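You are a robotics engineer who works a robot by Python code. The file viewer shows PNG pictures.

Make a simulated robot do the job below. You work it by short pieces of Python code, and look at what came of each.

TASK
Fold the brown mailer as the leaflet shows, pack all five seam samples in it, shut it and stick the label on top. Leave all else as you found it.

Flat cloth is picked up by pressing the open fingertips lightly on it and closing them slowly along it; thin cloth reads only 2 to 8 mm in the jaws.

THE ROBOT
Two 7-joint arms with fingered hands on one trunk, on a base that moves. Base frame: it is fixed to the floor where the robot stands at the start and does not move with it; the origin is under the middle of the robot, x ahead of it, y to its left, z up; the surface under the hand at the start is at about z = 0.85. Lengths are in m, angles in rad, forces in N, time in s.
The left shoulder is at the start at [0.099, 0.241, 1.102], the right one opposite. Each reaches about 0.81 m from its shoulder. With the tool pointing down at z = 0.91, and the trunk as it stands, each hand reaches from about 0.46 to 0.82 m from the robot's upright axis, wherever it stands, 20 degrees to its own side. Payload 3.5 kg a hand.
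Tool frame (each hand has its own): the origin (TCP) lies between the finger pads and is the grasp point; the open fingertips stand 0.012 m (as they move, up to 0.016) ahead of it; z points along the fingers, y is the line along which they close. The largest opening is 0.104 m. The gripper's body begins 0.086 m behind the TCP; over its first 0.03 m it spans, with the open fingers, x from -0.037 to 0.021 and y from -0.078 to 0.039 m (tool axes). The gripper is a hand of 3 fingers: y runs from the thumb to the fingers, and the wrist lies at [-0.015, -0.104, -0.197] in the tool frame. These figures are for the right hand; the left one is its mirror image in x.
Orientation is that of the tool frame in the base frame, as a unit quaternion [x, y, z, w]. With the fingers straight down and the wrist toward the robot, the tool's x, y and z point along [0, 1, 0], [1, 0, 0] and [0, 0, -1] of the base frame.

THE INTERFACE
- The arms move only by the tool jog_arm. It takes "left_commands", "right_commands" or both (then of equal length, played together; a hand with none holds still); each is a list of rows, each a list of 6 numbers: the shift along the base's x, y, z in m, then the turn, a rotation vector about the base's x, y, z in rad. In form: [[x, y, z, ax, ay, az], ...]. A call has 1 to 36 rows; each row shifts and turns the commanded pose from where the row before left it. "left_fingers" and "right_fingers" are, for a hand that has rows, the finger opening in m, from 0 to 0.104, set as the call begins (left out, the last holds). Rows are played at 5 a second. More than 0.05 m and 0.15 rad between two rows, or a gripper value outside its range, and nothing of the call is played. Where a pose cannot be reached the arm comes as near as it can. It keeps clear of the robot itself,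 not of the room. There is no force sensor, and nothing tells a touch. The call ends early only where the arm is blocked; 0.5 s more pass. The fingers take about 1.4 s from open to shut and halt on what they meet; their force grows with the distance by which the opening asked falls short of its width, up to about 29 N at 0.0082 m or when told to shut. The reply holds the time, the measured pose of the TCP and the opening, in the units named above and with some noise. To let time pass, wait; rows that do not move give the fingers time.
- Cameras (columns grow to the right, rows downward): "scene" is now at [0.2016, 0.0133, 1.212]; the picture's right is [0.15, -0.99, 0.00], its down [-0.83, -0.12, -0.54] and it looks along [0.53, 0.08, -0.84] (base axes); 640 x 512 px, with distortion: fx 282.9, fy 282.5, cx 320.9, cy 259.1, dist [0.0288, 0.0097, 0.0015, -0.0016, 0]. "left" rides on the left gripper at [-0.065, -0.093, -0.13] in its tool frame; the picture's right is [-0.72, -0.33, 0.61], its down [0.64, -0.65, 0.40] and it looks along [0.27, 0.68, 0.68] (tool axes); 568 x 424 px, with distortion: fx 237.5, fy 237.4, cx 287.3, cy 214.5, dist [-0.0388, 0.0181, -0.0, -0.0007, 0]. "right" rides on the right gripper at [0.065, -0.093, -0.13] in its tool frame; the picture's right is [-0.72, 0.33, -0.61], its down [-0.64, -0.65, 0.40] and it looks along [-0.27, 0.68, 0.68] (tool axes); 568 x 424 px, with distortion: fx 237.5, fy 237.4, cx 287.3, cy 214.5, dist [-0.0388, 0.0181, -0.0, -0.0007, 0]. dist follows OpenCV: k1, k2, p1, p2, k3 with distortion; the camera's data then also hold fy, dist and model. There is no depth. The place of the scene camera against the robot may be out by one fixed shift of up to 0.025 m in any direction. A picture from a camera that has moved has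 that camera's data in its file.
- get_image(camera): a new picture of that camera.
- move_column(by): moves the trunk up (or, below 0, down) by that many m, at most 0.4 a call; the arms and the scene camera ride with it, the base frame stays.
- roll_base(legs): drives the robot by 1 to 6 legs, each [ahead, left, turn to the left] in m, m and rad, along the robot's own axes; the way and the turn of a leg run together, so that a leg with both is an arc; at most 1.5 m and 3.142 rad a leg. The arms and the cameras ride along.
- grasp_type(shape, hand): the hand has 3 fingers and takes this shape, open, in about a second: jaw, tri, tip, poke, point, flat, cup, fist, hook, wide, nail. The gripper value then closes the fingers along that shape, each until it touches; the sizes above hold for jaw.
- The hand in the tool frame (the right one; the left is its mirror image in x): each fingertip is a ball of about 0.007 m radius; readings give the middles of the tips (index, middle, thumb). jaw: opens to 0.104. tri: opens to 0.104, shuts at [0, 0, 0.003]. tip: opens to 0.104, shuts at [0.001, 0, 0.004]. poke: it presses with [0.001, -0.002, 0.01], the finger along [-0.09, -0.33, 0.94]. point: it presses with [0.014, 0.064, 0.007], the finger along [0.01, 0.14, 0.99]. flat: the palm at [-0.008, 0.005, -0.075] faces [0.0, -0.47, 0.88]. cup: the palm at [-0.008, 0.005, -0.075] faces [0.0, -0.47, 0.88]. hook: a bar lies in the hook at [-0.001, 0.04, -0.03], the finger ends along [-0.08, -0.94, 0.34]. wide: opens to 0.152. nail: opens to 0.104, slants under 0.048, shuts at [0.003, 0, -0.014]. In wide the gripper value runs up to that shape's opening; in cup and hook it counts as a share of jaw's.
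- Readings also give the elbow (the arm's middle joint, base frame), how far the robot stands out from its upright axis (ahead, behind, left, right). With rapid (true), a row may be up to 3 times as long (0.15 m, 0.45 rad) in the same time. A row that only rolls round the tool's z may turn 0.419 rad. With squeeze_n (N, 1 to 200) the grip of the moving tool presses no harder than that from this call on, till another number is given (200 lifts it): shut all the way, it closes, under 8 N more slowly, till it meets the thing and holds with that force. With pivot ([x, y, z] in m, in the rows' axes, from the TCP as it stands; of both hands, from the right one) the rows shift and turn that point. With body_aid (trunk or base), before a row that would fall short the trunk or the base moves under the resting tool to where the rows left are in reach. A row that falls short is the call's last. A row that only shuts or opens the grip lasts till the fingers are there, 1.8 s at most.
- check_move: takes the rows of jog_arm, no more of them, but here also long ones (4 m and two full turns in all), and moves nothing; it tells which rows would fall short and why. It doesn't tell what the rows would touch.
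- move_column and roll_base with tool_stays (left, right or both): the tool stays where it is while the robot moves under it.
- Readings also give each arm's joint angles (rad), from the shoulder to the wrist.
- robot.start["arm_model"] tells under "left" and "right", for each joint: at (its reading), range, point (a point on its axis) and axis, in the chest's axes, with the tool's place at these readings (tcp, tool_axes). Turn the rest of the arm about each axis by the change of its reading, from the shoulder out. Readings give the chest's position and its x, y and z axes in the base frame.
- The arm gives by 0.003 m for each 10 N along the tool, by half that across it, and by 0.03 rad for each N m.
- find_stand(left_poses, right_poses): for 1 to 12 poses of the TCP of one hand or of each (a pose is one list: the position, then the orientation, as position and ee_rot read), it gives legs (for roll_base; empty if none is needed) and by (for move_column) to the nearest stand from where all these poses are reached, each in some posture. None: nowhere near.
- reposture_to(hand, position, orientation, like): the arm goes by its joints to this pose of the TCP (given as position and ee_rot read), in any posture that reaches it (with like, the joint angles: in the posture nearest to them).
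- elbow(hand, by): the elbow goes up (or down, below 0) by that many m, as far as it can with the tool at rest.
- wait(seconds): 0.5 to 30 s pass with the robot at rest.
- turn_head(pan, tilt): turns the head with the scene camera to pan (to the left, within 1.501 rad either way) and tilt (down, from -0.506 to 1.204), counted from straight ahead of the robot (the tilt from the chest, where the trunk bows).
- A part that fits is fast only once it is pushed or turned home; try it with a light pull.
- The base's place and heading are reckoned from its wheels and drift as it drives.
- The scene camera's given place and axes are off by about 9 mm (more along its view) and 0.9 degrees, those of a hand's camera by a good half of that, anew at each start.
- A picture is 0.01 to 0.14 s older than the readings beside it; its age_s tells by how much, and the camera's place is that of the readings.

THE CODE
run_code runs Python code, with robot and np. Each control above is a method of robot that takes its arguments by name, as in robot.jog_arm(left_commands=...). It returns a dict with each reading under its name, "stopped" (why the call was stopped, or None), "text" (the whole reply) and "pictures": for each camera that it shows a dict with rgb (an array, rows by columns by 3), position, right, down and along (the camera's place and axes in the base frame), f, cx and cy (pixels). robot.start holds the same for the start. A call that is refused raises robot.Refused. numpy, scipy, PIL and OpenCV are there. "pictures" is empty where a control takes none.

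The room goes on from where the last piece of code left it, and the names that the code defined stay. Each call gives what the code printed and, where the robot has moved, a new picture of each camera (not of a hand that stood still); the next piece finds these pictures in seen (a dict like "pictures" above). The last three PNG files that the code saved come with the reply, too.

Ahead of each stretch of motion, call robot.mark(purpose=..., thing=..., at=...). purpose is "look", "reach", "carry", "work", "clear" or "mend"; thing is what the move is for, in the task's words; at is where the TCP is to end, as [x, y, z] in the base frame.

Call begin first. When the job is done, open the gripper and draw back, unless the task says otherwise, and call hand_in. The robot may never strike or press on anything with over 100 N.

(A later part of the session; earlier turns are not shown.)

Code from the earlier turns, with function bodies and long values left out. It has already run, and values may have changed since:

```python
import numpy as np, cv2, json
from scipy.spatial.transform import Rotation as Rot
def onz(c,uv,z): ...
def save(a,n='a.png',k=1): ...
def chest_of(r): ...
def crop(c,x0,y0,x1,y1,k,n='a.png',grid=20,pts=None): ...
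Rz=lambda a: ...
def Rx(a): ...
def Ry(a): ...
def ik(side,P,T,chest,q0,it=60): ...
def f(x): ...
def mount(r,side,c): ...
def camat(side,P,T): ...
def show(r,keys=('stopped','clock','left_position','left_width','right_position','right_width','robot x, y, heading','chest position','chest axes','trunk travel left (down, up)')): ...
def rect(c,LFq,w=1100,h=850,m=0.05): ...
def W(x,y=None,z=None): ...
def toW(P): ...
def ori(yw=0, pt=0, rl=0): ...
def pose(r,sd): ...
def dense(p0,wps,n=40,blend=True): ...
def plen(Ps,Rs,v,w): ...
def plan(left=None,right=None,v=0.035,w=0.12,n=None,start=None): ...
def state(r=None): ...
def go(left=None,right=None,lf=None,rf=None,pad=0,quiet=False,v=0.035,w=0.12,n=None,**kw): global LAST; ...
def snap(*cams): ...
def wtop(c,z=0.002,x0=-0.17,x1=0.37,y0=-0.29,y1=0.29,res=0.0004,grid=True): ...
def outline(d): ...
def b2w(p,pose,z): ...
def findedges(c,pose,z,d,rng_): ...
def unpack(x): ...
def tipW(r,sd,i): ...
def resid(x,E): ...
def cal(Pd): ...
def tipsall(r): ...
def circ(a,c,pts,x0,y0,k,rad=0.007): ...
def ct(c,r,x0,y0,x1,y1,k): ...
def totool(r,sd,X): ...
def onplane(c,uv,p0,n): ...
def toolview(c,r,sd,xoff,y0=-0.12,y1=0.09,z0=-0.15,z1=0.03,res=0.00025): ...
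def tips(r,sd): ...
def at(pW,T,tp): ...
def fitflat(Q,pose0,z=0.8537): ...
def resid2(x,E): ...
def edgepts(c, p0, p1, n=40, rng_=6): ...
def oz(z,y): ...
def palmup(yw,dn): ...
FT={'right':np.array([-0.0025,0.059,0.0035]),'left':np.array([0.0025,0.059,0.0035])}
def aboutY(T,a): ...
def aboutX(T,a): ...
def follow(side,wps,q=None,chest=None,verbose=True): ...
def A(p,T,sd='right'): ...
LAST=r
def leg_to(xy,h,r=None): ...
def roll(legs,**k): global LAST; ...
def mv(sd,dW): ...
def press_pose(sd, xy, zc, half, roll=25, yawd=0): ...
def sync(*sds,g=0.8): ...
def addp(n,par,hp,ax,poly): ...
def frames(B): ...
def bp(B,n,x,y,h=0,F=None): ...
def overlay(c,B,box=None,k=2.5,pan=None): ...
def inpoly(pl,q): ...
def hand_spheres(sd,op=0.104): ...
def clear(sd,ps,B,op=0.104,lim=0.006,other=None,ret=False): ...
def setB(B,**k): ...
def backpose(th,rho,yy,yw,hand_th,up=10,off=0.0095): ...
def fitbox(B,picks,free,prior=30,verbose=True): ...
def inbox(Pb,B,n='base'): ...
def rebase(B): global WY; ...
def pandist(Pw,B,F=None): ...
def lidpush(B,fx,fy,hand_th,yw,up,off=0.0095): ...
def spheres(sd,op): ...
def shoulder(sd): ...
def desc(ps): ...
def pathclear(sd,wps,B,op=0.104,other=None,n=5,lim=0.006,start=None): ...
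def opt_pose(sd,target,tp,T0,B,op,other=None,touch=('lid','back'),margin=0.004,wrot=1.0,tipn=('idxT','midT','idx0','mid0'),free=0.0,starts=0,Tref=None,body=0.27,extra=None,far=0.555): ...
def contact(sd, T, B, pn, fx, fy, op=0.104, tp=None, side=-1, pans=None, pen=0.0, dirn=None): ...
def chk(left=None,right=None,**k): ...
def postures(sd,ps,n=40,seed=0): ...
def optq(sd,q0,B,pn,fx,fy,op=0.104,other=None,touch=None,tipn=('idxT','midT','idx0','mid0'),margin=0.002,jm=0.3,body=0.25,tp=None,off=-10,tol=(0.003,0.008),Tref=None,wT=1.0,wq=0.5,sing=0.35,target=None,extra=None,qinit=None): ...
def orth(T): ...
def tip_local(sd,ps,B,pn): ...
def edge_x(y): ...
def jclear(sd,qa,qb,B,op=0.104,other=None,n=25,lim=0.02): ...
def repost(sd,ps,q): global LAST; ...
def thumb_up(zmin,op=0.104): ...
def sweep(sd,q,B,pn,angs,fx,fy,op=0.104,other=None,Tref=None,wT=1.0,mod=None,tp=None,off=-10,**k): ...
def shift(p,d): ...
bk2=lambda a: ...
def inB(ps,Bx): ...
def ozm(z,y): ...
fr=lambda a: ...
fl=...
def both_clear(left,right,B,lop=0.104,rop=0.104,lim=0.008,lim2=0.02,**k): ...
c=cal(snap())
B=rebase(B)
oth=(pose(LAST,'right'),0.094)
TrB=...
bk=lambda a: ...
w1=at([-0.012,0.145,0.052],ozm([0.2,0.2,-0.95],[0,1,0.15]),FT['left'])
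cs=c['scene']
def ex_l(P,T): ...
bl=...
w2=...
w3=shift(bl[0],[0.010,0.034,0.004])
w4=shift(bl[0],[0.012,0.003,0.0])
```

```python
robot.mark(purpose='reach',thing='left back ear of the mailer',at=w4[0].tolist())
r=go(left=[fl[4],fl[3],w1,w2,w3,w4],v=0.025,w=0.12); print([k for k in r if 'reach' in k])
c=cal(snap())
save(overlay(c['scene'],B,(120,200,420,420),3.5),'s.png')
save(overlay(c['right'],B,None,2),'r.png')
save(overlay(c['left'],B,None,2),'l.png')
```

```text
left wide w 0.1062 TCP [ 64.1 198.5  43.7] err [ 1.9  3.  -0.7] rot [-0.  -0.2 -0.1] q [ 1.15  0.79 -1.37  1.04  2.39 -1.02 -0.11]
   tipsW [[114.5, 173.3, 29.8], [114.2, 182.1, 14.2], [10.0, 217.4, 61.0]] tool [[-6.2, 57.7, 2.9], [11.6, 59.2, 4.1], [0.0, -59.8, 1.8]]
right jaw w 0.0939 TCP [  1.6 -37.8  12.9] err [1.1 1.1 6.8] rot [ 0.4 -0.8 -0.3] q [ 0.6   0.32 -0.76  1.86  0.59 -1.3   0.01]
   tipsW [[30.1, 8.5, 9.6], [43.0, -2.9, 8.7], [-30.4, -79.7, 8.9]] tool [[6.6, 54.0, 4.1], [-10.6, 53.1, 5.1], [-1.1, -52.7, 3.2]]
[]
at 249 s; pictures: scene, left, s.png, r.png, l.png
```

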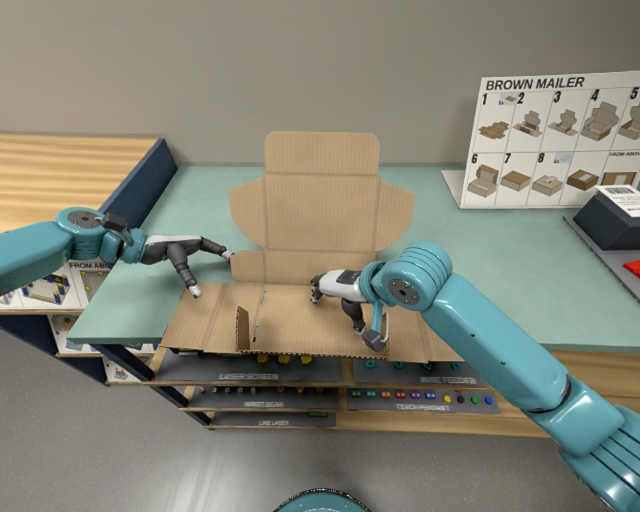

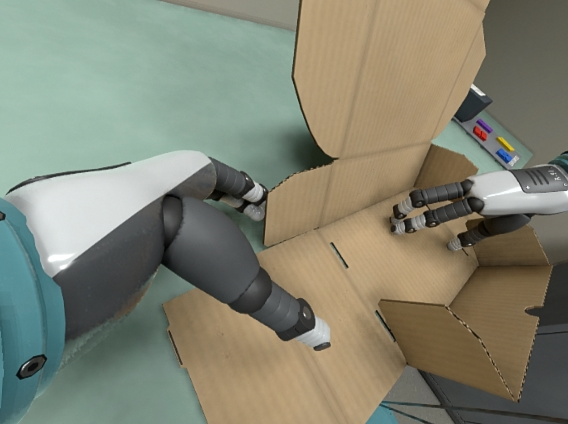

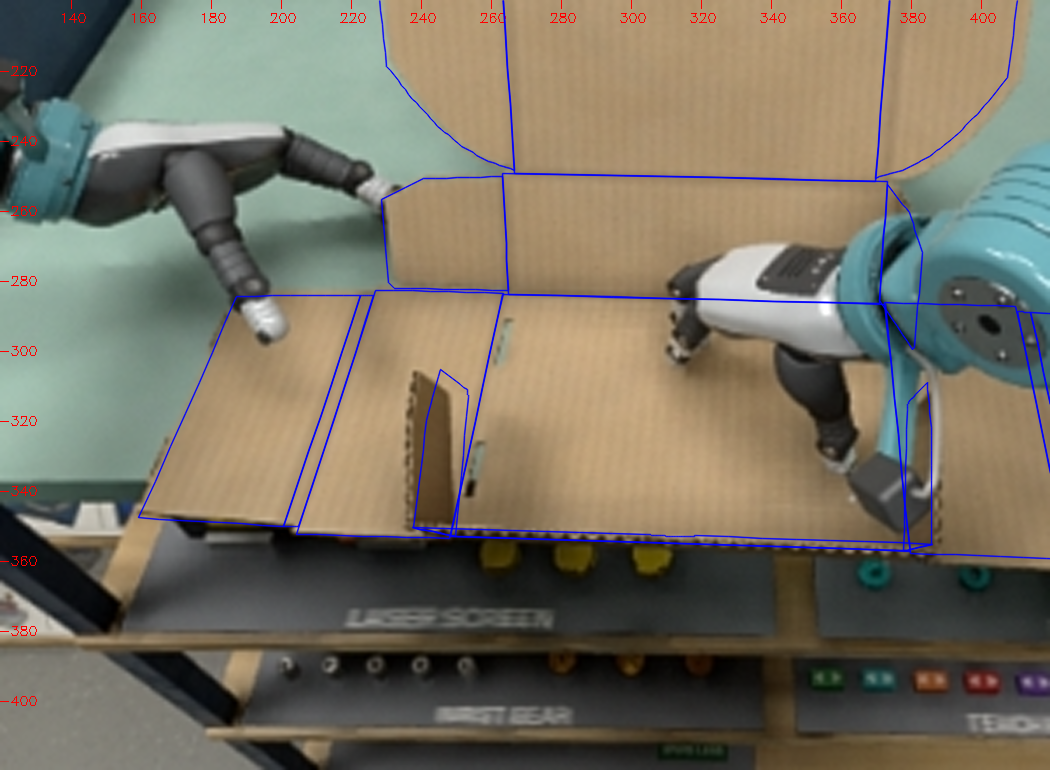

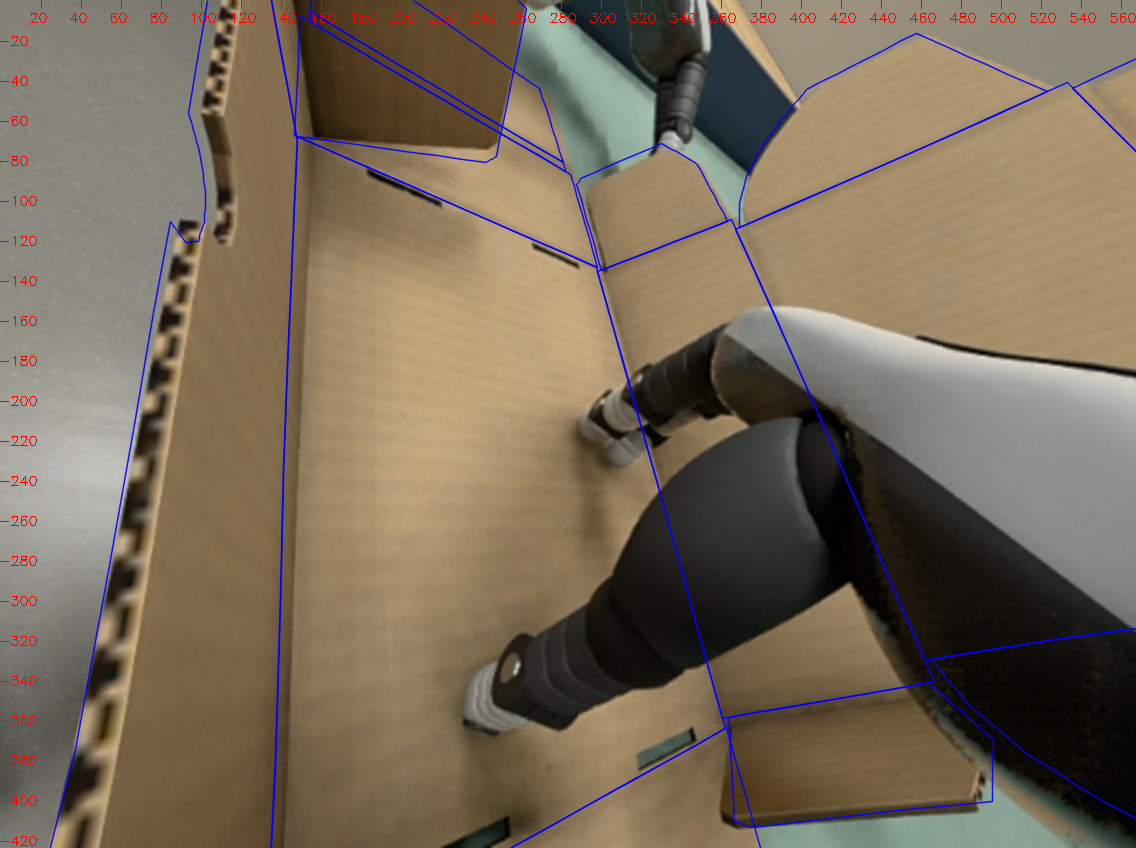

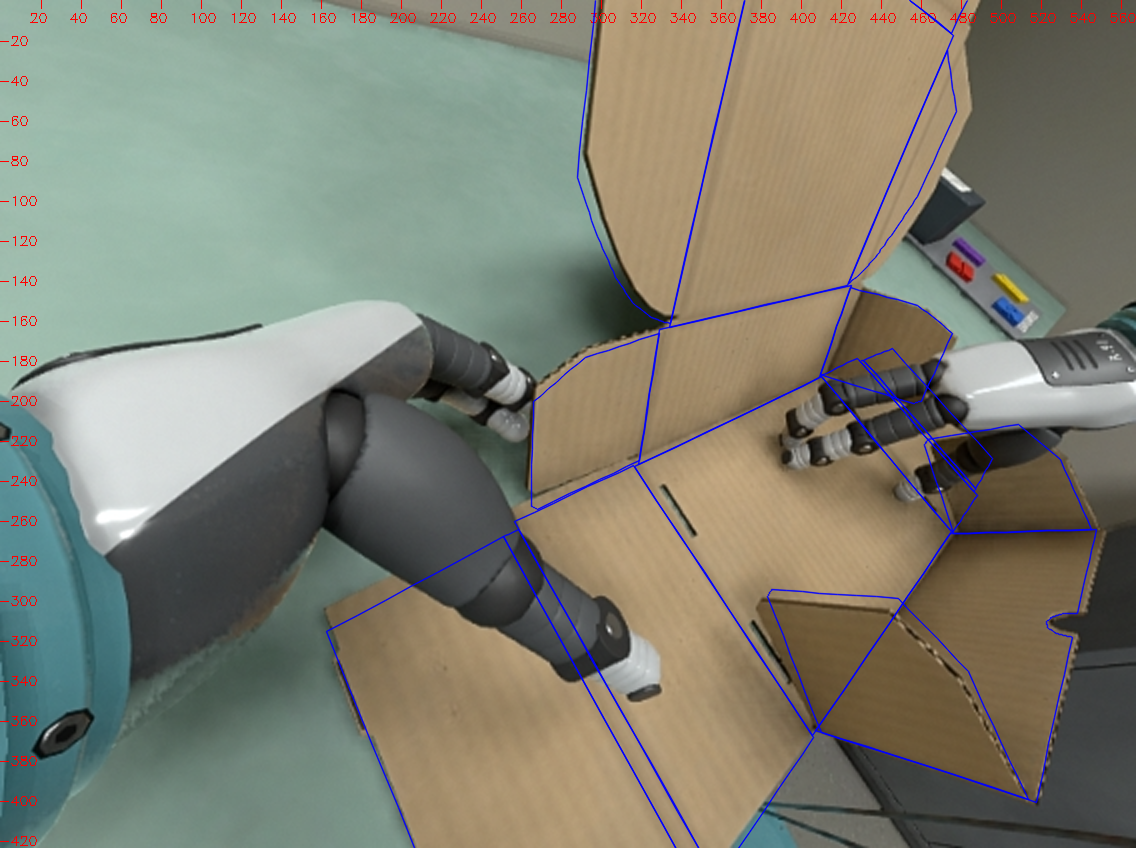

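```python
B.update(earFL=80)
bl2=[shift(bl[0],[0,-0.006,0.002]),shift(bl[1],[0,-0.004,0])]+[shift(p,[0,-0.002,0]) for p in bl[2:]]
robot.mark(purpose='work',thing='left back ear of the mailer',at=bl2[-1][0].tolist())
r=go(left=bl2[:4],v=0.014,w=0.1)
c=cal(snap()); B.update(earBL=100,back=82)
save(overlay(c['scene'],B,(120,100,470,400),3),'s.png')
save(overlay(c['right'],B,None,2),'r.png')
```

```text
left wide w 0.104 TCP [ 10.  170.   31.9] err [ 1.3  2.5 -0.5] rot [-0.2 -0.4  0.1] q [ 1.09  0.97 -1.31  1.7   1.87 -0.76 -0.97]
   tipsW [[18.2, 115.8, 38.2], [35.3, 117.5, 39.3], [-4.5, 226.6, 19.2]] tool [[-5.7, 54.7, 3.7], [11.3, 57.5, 3.5], [0.0, -59.8, 1.8]]
right jaw w 0.0939 TCP [  1.5 -37.8  12.9] err [1.1 1.2 6.8] rot [ 0.5 -0.9 -0.3] q [ 0.6   0.32 -0.76  1.86  0.59 -1.3   0.01]
   tipsW [[30.1, 8.6, 9.8], [43.0, -2.8, 8.9], [-30.4, -79.6, 8.7]] tool [[6.6, 54.0, 4.1], [-10.6, 53.1, 5.1], [-1.1, -52.7, 3.2]]
at 253 s; pictures: scene, left, s.png, r.png
```

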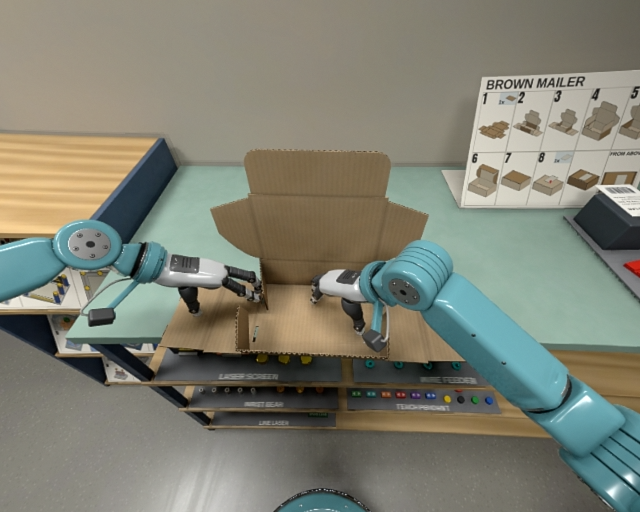

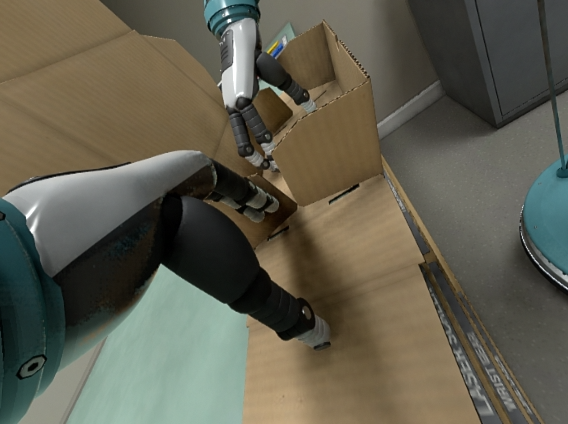

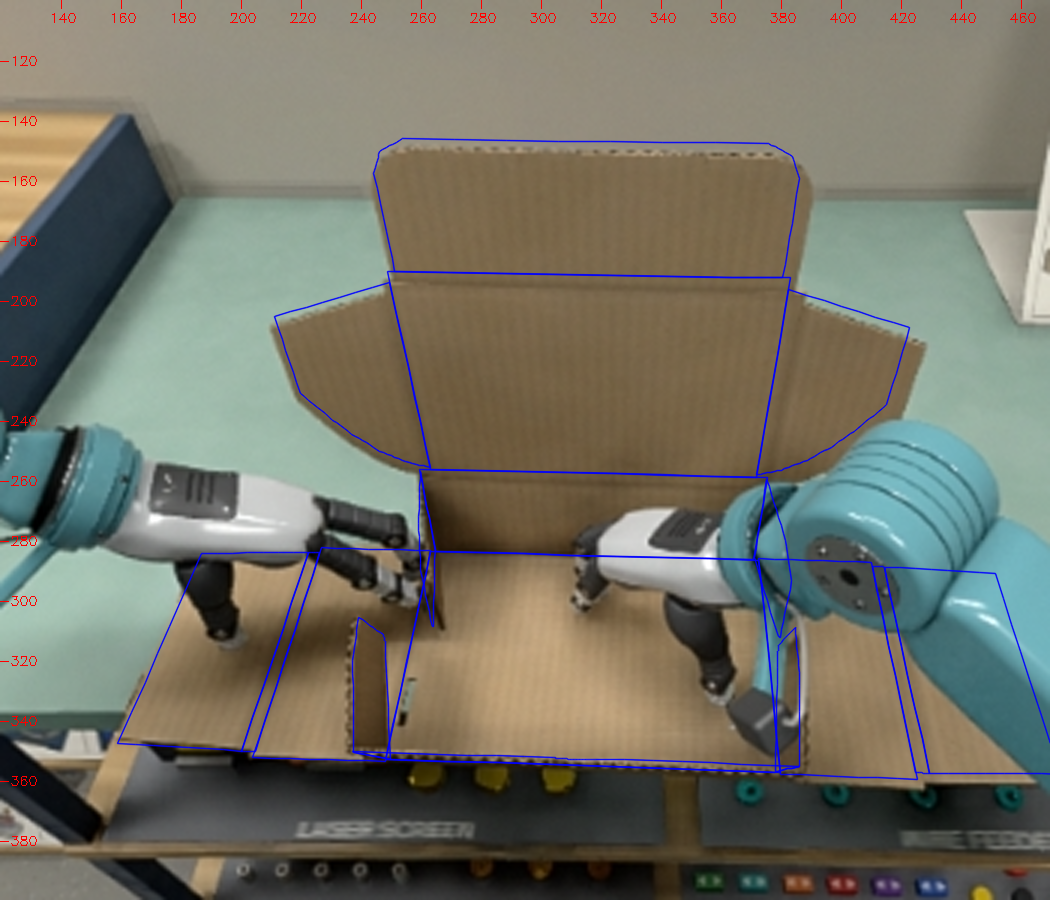

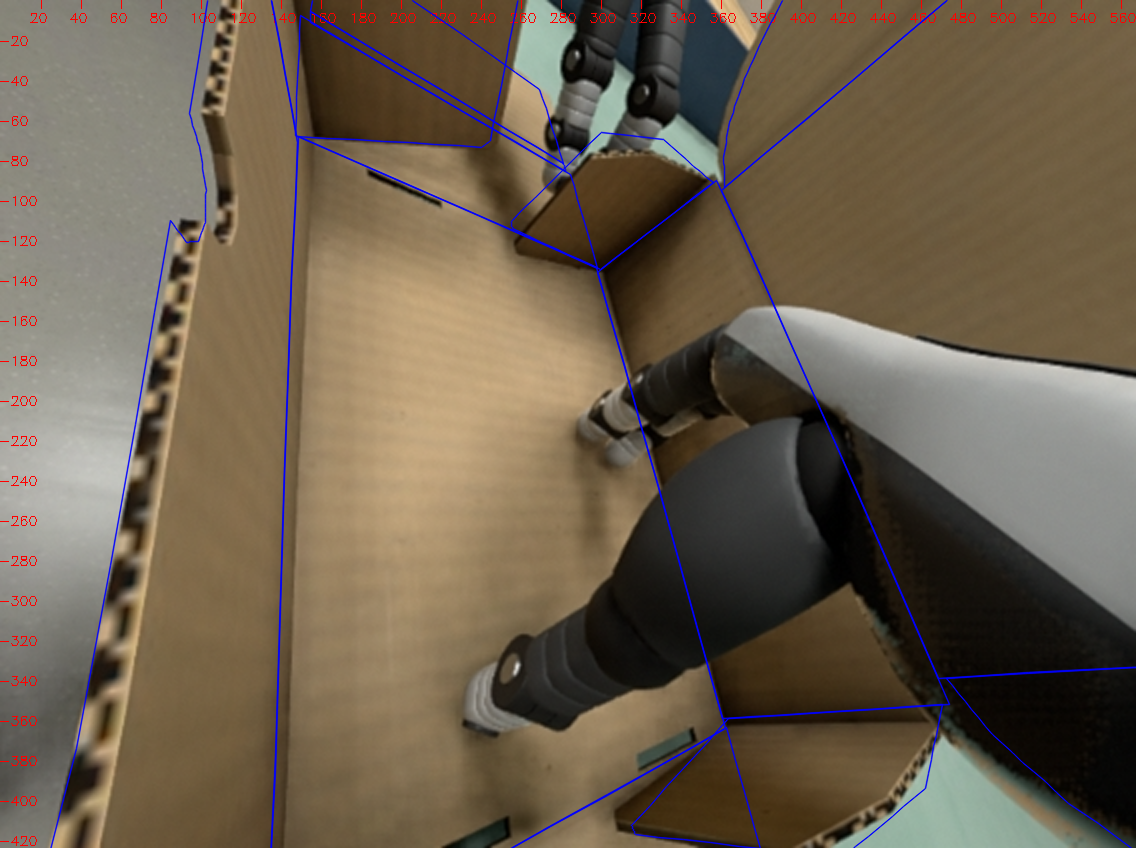

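```python
bk3=lambda a:{'back':np.interp(a,[100,125,155],[84,82,76])}
bl3,qe=sweep('left',np.array(LAST['left_joint angles']),B,'earBL',[125,140,157],[100,95,93],168,other=oth,Tref=[TrB[4],TrB[5],TrB[6]],wT=3,wq=0.3,mod=bk3,extra=thumb_up(0.018),margin=0.002)
bl3=[shift(p,[0,-0.002,0]) for p in bl3]
robot.mark(purpose='work',thing='left back ear of the mailer',at=bl3[-1][0].tolist())
r=go(left=bl3,v=0.012,w=0.1)
c=cal(snap()); B.update(earBL=155,back=76)
save(overlay(c['scene'],B,(120,100,470,400),3),'s.png')
save(overlay(c['right'],B,None,2),'r.png')
```

```text
125 0.1 ('P', [6.0, 144.0, 28.0], 'z', [0.27, -0.04, -0.96], 'y', [0.34, -0.93, 0.14]) [ 0.93  0.97 -1.21  1.97  1.13 -0.66 -0.39] [100. 168. -11.] [('earBL', 'midT', -0.1)]
140 0.1 ('P', [7.0, 129.0, 26.0], 'z', [0.36, 0.07, -0.93], 'y', [0.45, -0.89, 0.1]) [ 0.81  0.88 -1.11  2.07  0.67 -0.82 -0.05] [ 95. 168. -11.] [('earBL', 'midT', -0.7)]
157 0.2 ('P', [18.0, 117.0, 24.0], 'z', [0.42, 0.15, -0.9], 'y', [0.48, -0.88, 0.08]) [ 0.77  0.79 -1.1   2.08  0.47 -0.93  0.01] [ 93. 168. -12.] [('earFL', 'th2', 2.0), ('earBL', 'midT', -0.9)]
left wide w 0.0976 TCP [ 17.2 118.3  23.4] err [-0.4  3.1 -0.8] rot [-0.1 -0.  -0.2] q [ 0.96  0.84 -1.34  2.08  0.44 -0.85  0.18]
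   tipsW [[39.9, 69.5, 21.6], [55.3, 72.7, 29.9], [-10.3, 171.1, 17.2]] tool [[-5.4, 53.5, 4.0], [11.6, 58.6, 3.5], [0.0, -59.8, 1.8]]
right jaw w 0.0939 TCP [  1.5 -37.8  12.9] err [1.1 1.2 6.8] rot [ 0.5 -0.9 -0.3] q [ 0.6   0.32 -0.76  1.86  0.59 -1.31  0.01]
   tipsW [[30.1, 8.6, 9.8], [43.0, -2.8, 8.9], [-30.4, -79.6, 8.7]] tool [[6.6, 54.0, 4.1], [-10.6, 53.1, 5.1], [-1.1, -52.7, 3.2]]
at 258 s; pictures: scene, left, s.png, r.png
```

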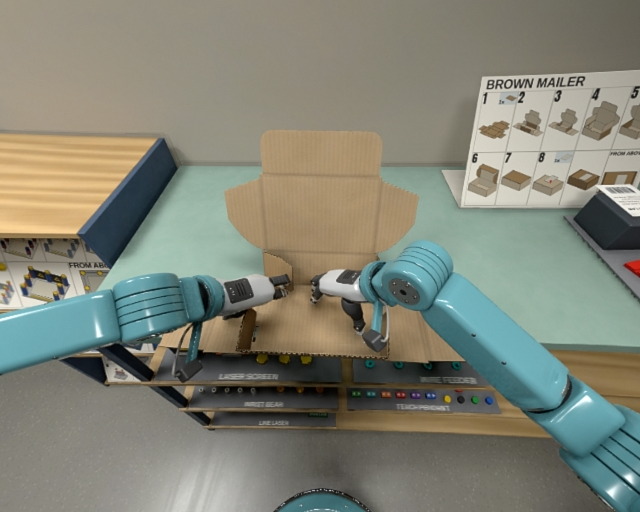

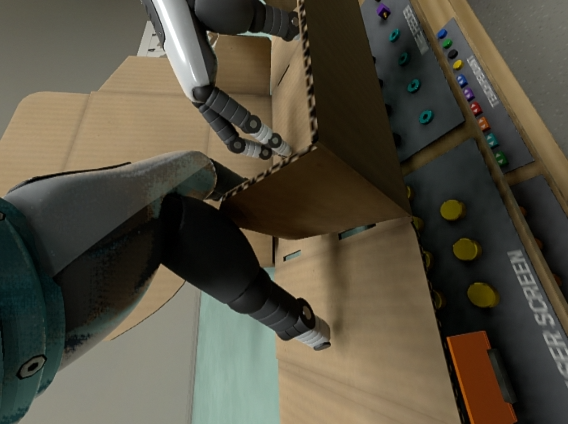

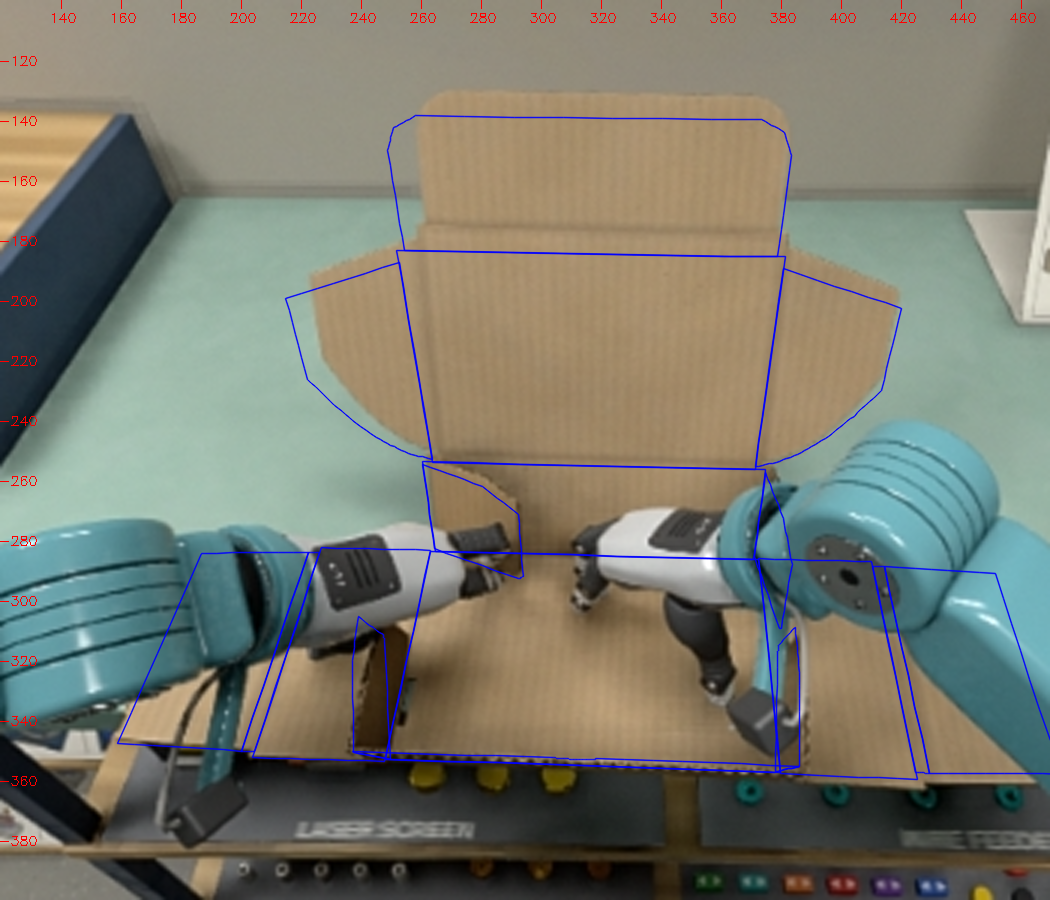

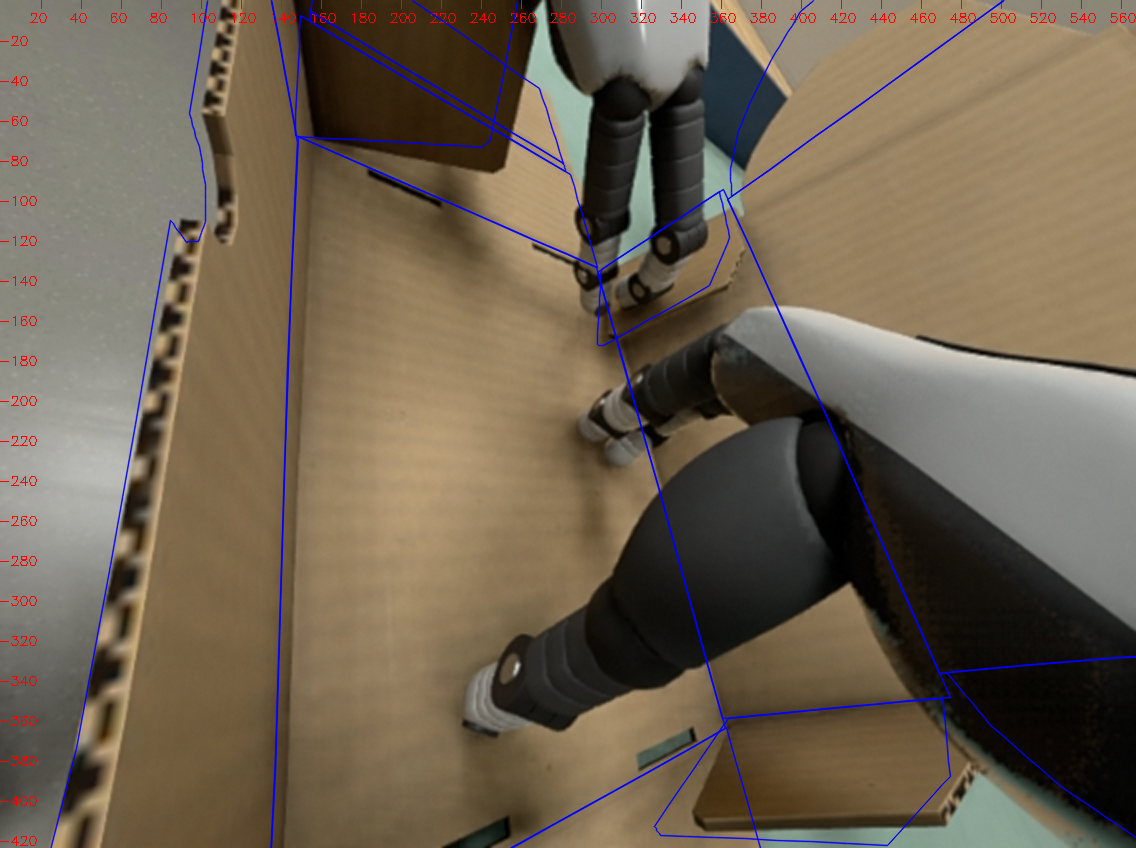

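```python
B.update(earBL=82,back=65,earFL=82,front=70)
print(edge_x(0.19),edge_x(0.3))
TrS=[oz([0.97,0.15,0.1],[0.15,-1,0.0]),oz([1,0.1,0.0],[0.1,-1,0]),oz([1,0,-0.1],[0,-1,0.1]),oz([0.9,-0.2,-0.35],[0,-1,0.2]),oz([0.72,-0.35,-0.6],[0,-1,0.3]),oz([0.5,-0.4,-0.75],[0,-1,0.4]),oz([0.35,-0.45,-0.8],[0,-1,0.45])]
angs=[0,15,30,50,70,88,100]
sm=lambda a:{'earFL':max(82,min(a+5,100)),'earBL':max(82,min(a+5,100))}
for q0 in ([-0.6,0.47,0.16,2.0,1.61,-0.61,-2.5],[0.6,1.2,-1.6,2.0,-1.2,-0.7,0.7]):
    sl,qe=sweep('left',np.array(q0),B,'sideL',angs,[-61,-61,-58,-42,-25,-12,-8],183,other=oth,Tref=TrS,wT=4,wq=0.3,mod=sm,margin=0.003,tp=np.array([0.011,0.059,0.0035]),off=-8.5,tol=(0.002,0.004))
```

```text
-0.04830786748351546 -0.05077274951182587
0 14.0 ('P', [-84.0, 237.0, -12.0], 'z', [0.92, 0.18, -0.35], 'y', [0.24, -0.96, 0.15]) [-0.5   0.03  0.27  2.07  1.55 -0.71 -2.71] [-63. 183.   3.] [('sideL', 'midT', -4.0), ('stripL', 'midT', 5.4)]
15 3.7 ('P', [-72.0, 241.0, 22.0], 'z', [0.99, 0.15, -0.05], 'y', [0.11, -0.9, -0.43]) [-0.55  0.46  0.01  2.2   1.13 -0.32 -2.71] [-61. 183. -14.] [('sideL', 'mid1', 0.7)]
30 5.3 ('P', [-64.0, 235.0, -7.0], 'z', [0.95, -0.13, -0.29], 'y', [-0.02, -0.94, 0.33]) [-0.25 -0.02  0.48  1.83  1.71 -1.23 -2.76] [-59. 183. -16.] [('sideL', 'mid1', 0.7), ('stripL', 'mid1', 3.4), ('bench', 'thT', 2.9)]
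50 1.3 ('P', [-29.0, 223.0, 23.0], 'z', [0.88, -0.39, -0.27], 'y', [-0.34, -0.92, 0.21]) [-0.05  0.21  0.37  1.72  1.72 -1.4  -2.72] [-42. 183. -12.] [('sideL', 'mid1', 1.8), ('stripL', 'mid1', 2.6), ('innerL', 'mid1', 5.7), ('bench', 'thT', 3.0)]
70 0.4 ('P', [-18.0, 202.0, 33.0], 'z', [0.71, -0.45, -0.54], 'y', [-0.28, -0.89, 0.37]) [ 0.06  0.29  0.26  1.76  1.62 -1.42 -2.21] [-25. 184. -10.] [('sideL', 'midT', 1.2), ('stripL', 'mid1', 2.6), ('innerL', 'mid1', 4.7), ('bench', 'thT', 3.0)]
88 0.2 ('P', [-15.0, 182.0, 42.0], 'z', [0.47, -0.41, -0.78], 'y', [-0.14, -0.91, 0.4]) [ 0.2   0.34  0.14  1.8   1.47 -1.49 -1.71] [-12. 183.  -9.] [('sideL', 'idxT', -0.7), ('stripL', 'mid0', 3.6), ('innerL', 'mid1', 5.8)]
100 0.2 ('P', [-12.0, 168.0, 42.0], 'z', [0.29, -0.46, -0.84], 'y', [-0.12, -0.89, 0.45]) [ 0.34  0.35  0.06  1.67  1.49 -1.6  -1.57] [ -8. 183. -10.] [('earFL', 'idxT', 4.1), ('sideL', 'idxT', -0.7), ('stripL', 'mid0', 5.6)]
0 0.4 ('P', [-72.0, 241.0, -17.0], 'z', [0.97, 0.15, 0.21], 'y', [0.16, -0.99, -0.04]) [ 0.51  0.99 -1.73  1.65 -1.87 -1.24  0.92] [-61. 183. -10.] [('sideL', 'midT', 1.2), ('bench', 'idxT', 2.8)]
15 0.8 ('P', [-65.0, 243.0, -1.0], 'z', [0.98, 0.03, 0.19], 'y', [0.03, -1.0, -0.02]) [ 0.6   1.06 -1.77  1.67 -1.98 -1.18  1.07] [-61. 183. -11.] [('sideL', 'midT', 1.7), ('bench', 'idxT', 2.9)]
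30 1.1 ('P', [-52.0, 238.0, 13.0], 'z', [0.98, -0.14, 0.14], 'y', [-0.14, -0.99, 0.02]) [ 0.73  1.11 -1.82  1.66 -2.14 -1.11  1.35] [-58. 183. -11.] [('sideL', 'midT', 1.8), ('bench', 'th0', 3.0)]
50 1.1 ('P', [-27.0, 221.0, 24.0], 'z', [0.91, -0.38, -0.16], 'y', [-0.34, -0.91, 0.22]) [ 1.05  1.16 -1.97  1.66 -2.39 -0.93  2.02] [-42. 183. -11.] [('sideL', 'midT', 1.8), ('stripL', 'mid1', 3.1), ('bench', 'thT', 3.0)]
70 0.5 ('P', [-19.0, 202.0, 33.0], 'z', [0.75, -0.43, -0.51], 'y', [-0.27, -0.89, 0.37]) [ 1.31  1.19 -2.06  1.78 -2.56 -0.66  2.64] [-25. 183. -10.] [('sideL', 'midT', 1.3), ('stripL', 'mid1', 2.6), ('innerL', 'mid1', 5.1), ('bench', 'thT', 2.9)]
88 0.9 ('P', [-13.0, 182.0, 39.0], 'z', [0.67, -0.39, -0.63], 'y', [-0.15, -0.9, 0.4]) [ 1.53  1.14 -2.26  1.86 -2.39 -0.52  2.71] [-12. 183. -11.] [('sideL', 'idxT', -0.8), ('stripL', 'mid0', 5.2)]
100 2.2 ('P', [-13.0, 171.0, 44.0], 'z', [0.63, -0.33, -0.7], 'y', [-0.09, -0.93, 0.35]) [ 1.6   1.13 -2.27  1.95 -2.31 -0.34  2.71] [ -8. 183. -12.] [('earFL', 'idxT', 4.6), ('sideL', 'idxT', -1.3)]
at 258 s; pictures: none, as the robot has not moved
```

```python
TPL=np.array([0.011,0.059,0.0035])
TrS=[oz([0.97,0.15,0.12],[0.15,-1,0.0]),oz([1,0.05,0.1],[0.05,-1,0]),oz([1,-0.1,0.05],[-0.1,-1,0.0]),oz([0.9,-0.3,-0.2],[-0.25,-1,0.15]),oz([0.72,-0.38,-0.55],[-0.2,-1,0.3]),oz([0.5,-0.4,-0.75],[-0.1,-1,0.4]),oz([0.3,-0.45,-0.83],[-0.05,-1,0.45])]
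def ex_s(P,T):
    t=toW(P+T@np.array([0,-0.059,0.002])); e=edge_x(t[1])
    return [max(0,min(0.017-t[2],t[0]-(e-0.014)))/0.002]
sl,qe=sweep('left',np.array([0.51,0.99,-1.73,1.65,1.27,1.24,-2.22]),B,'sideL',angs,[-63,-63,-58,-42,-25,-12,-8],183,other=oth,Tref=TrS,wT=4,wq=0.3,mod=sm,margin=0.003,tp=TPL,off=-8.5,tol=(0.002,0.004),sing=0.0,extra=ex_s)
pre=shift(sl[0],[-0.035,0.0,-0.008]); qpre,e=ik('left',pre[0],pre[1],chest_of(LAST),np.array([0.51,0.99,-1.73,1.65,1.27,1.24,-2.22]),60); print(qpre.round(2),e)
for tg,Tz in(([0.0,0.165,0.06],[0.25,0.1,-0.95]),([-0.05,0.19,0.07],[0.45,0.05,-0.9]),([-0.085,0.19,0.06],[0.6,0.0,-0.8])):
    wA=at(tg,ozm(Tz,[0.1,1,0.05]),FT['left']); qa=follow('left',[bl3[1],bl3[0],bl2[3],wA],verbose=False); print(qa.round(2),jclear('left',qa,qpre,B,other=oth,lim=0.03))
```

```text
0 0.2 ('P', [-73.0, 241.0, -18.0], 'z', [0.96, 0.14, 0.24], 'y', [0.15, -0.99, -0.01]) [ 0.51  0.96 -1.73  1.59  1.23  1.29 -2.18] [-63. 183. -10.] [('sideL', 'midT', 0.6), ('bench', 'idxT', 3.9)]
15 0.3 ('P', [-65.0, 242.0, -1.0], 'z', [0.97, 0.02, 0.24], 'y', [0.02, -1.0, -0.02]) [ 0.59  1.03 -1.77  1.62  1.12  1.23 -2.06] [-63. 183. -10.] [('sideL', 'midT', 0.9), ('bench', 'idxT', 3.9)]
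30 0.4 ('P', [-49.0, 238.0, 16.0], 'z', [0.96, -0.18, 0.2], 'y', [-0.18, -0.98, -0.02]) [ 0.75  1.1  -1.83  1.61  0.94  1.13 -1.79] [-58. 183. -10.] [('sideL', 'midT', 1.0), ('bench', 'idxT', 5.1)]
50 0.4 ('P', [-23.0, 220.0, 27.0], 'z', [0.9, -0.42, -0.09], 'y', [-0.4, -0.9, 0.16]) [ 1.06  1.13 -1.97  1.6   0.7   0.99 -1.15] [-42. 183. -10.] [('sideL', 'midT', 0.9), ('stripL', 'mid1', 3.8)]
70 0.3 ('P', [-13.0, 202.0, 36.0], 'z', [0.74, -0.47, -0.49], 'y', [-0.36, -0.88, 0.31]) [ 1.24  1.19 -1.92  1.73  0.35  0.67 -0.36] [-25. 183. -10.] [('sideL', 'midT', 0.8), ('stripL', 'mid1', 2.7), ('innerL', 'mid1', 5.4)]
88 0.1 ('P', [-13.0, 182.0, 42.0], 'z', [0.5, -0.43, -0.76], 'y', [-0.18, -0.9, 0.4]) [ 1.24  1.17 -1.74  1.78 -0.18  0.53  0.58] [-12. 183.  -9.] [('sideL', 'idxT', -0.6), ('stripL', 'mid0', 3.5), ('innerL', 'mid1', 5.8)]
100 0.1 ('P', [-12.0, 168.0, 44.0], 'z', [0.26, -0.45, -0.86], 'y', [-0.13, -0.89, 0.43]) [ 1.29  1.06 -1.71  1.66 -0.41  0.7   1.05] [ -8. 183.  -9.] [('earFL', 'idxT', 4.1), ('sideL', 'idxT', -0.7), ('stripL', 'mid0', 5.1)]
[ 0.44  0.96 -1.76  1.59  1.2   1.36 -2.22] 1.431134147270635e-05
[ 1.15  1.18 -1.37  1.86  1.9  -0.73 -1.23] ({'innerL': (-14, 'palm1', np.float64(0.46)), 'bench': (-15, 'th2', np.float64(0.46)), 'sideL': (-10, 'idx2', np.float64(0.33)), 'stripL': (-10, 'idx2', np.float64(0.38))}, np.float64(0.318))
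[ 1.09  1.45 -1.43  2.17  1.72 -0.45 -1.23] ({'bench': (-11, 'th1', np.float64(0.5)), 'sideL': (-9, 'mid2', np.float64(0.62)), 'stripL': (-9, 'mid2', np.float64(0.62)), 'innerL': (-10, 'idx2', np.float64(0.5))}, np.float64(0.318))
[ 0.98  1.57 -1.54  2.35  0.96 -0.19 -0.72] ({'innerL': (-8, 'th0', np.float64(0.5)), 'sideL': (-8, 'idx0', np.float64(0.62)), 'bench': (-4, 'thT', np.float64(0.54)), 'earFL': (25, 'idxT', np.float64(0.46)), 'base': (26, 'idxT', np.float64(0.54)), 'front': (29, 'idx0', np.float64(0.5)), 'stripL': (19, 'midT', np.float64(0.92))}, np.float64(0.318))
at 258 s; pictures: none, as the robot has not moved
```

```python
pre=shift(sl[0],[-0.045,0.0,-0.008]); qpre,e=ik('left',pre[0],pre[1],chest_of(LAST),qpre,60)
wM=at([-0.02,0.185,0.06],ozm([0.35,0.05,-0.93],[0.05,1,0.05]),FT['left'])
for tg,Tz in(([-0.115,0.19,0.04],[0.6,0.0,-0.8]),([-0.125,0.19,0.02],[0.65,0.0,-0.75]),([-0.12,0.19,0.02],[0.75,0.0,-0.65])):
    wA=at(tg,ozm(Tz,[0.0,1,0.0]),FT['left']); qa=follow('left',[bl3[1],bl3[0],bl2[3],wM,wA],verbose=False); print(qa.round(2),jclear('left',qa,qpre,B,other=oth,lim=0.03))
wA=at([-0.115,0.19,0.04],ozm([0.6,0,-0.8],[0.0,1,0.0]),FT['left'])
r=chk(left=[bl3[1],bl3[0],bl2[3],wM,wA,pre]+sl)
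print({k:v for k,v in r.items() if k not in('text','pictures')})
```

```text
[ 0.93  1.59 -1.56  2.37  0.99 -0.19 -0.88] ({'sideL': (-3, 'midT', np.float64(0.67)), 'innerL': (-4, 'thT', np.float64(0.38)), 'bench': (11, 'thT', np.float64(0.5)), 'base': (29, 'idxT', np.float64(0.5)), 'earFL': (30, 'midT', np.float64(0.5)), 'stripL': (26, 'midT', np.float64(0.88))}, np.float64(0.315))
[ 0.82  1.58 -1.59  2.35 -0.06 -0.11  0.03] ({'sideL': (28, 'midT', np.float64(1.0))}, np.float64(0.287))
[ 0.25  1.56 -1.11  2.33 -1.14 -0.21  0.95] ({'sideL': (28, 'midT', np.float64(1.0))}, np.float64(0.215))
every row is in reach
{'stopped': None, 'every row is in reach': '', 'left fingertips at the last pose, as now bent (base frame)': [[0.521, 0.292, 0.913], [0.533, 0.282, 0.92], [0.583, 0.375, 0.868]]}
at 260 s; pictures: scene
```

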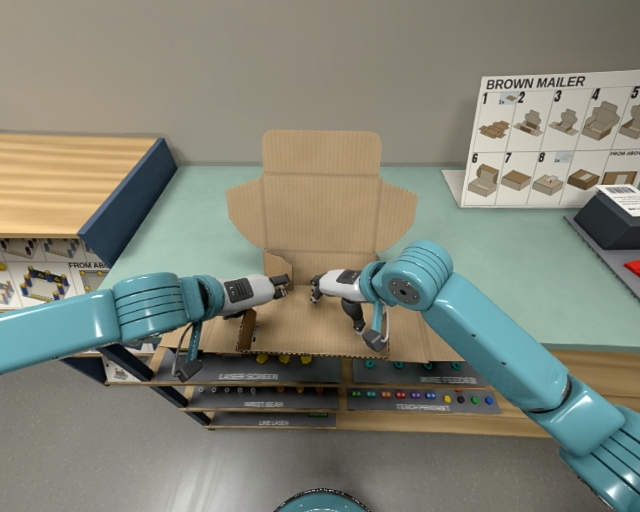

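```python
wR=at([0.028,0.14,0.045],bl2[3][1],FT['left'])
wA=at([-0.125,0.195,0.022],ozm([0.63,0,-0.77],[0.0,1,0.0]),FT['left'])
wM=at([-0.03,0.19,0.055],ozm([0.35,0.05,-0.93],[0.05,1,0.05]),FT['left'])
pathclear('left',[wM,wA],B,start=wR,other=oth,lim=0.008)
robot.mark(purpose='reach',thing='left side flap of the mailer',at=wA[0].tolist())
r=go(left=[bl3[1],bl3[0],wR,wM,wA],v=0.025,w=0.12); print([k for k in r if 'reach' in k])
c=cal(snap())
save(overlay(c['scene'],B,(120,100,470,400),3),'s.png')
save(overlay(c['right'],B,None,2),'r.png')
save(overlay(c['left'],B,None,2),'l.png')
```

```text
0.0 [('earBL', 'idx0', 5.7)]
left wide w 0.0975 TCP [-129.7  256.5   23.3] err [-0.6  2.5  0.2] rot [-0.1 -0.1 -0.2] q [-0.63  1.02  0.19  2.33  1.33 -0.62 -1.57]
   tipsW [[-131.6, 203.0, 16.9], [-120.1, 197.0, 26.9], [-128.4, 316.3, 21.8]] tool [[-5.4, 53.5, 4.0], [9.8, 59.4, 3.6], [0.0, -59.8, 1.8]]
right jaw w 0.094 TCP [  1.6 -37.8  12.9] err [1.1 1.1 6.8] rot [ 0.5 -0.9 -0.3] q [ 0.6   0.32 -0.76  1.86  0.59 -1.3   0.01]
   tipsW [[30.1, 8.5, 9.8], [43.7, -2.5, 9.3], [-30.4, -79.7, 8.7]] tool [[6.6, 54.0, 4.1], [-10.9, 53.8, 4.7], [-1.1, -52.7, 3.2]]
[]
at 267 s; pictures: scene, left, s.png, r.png, l.png
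```

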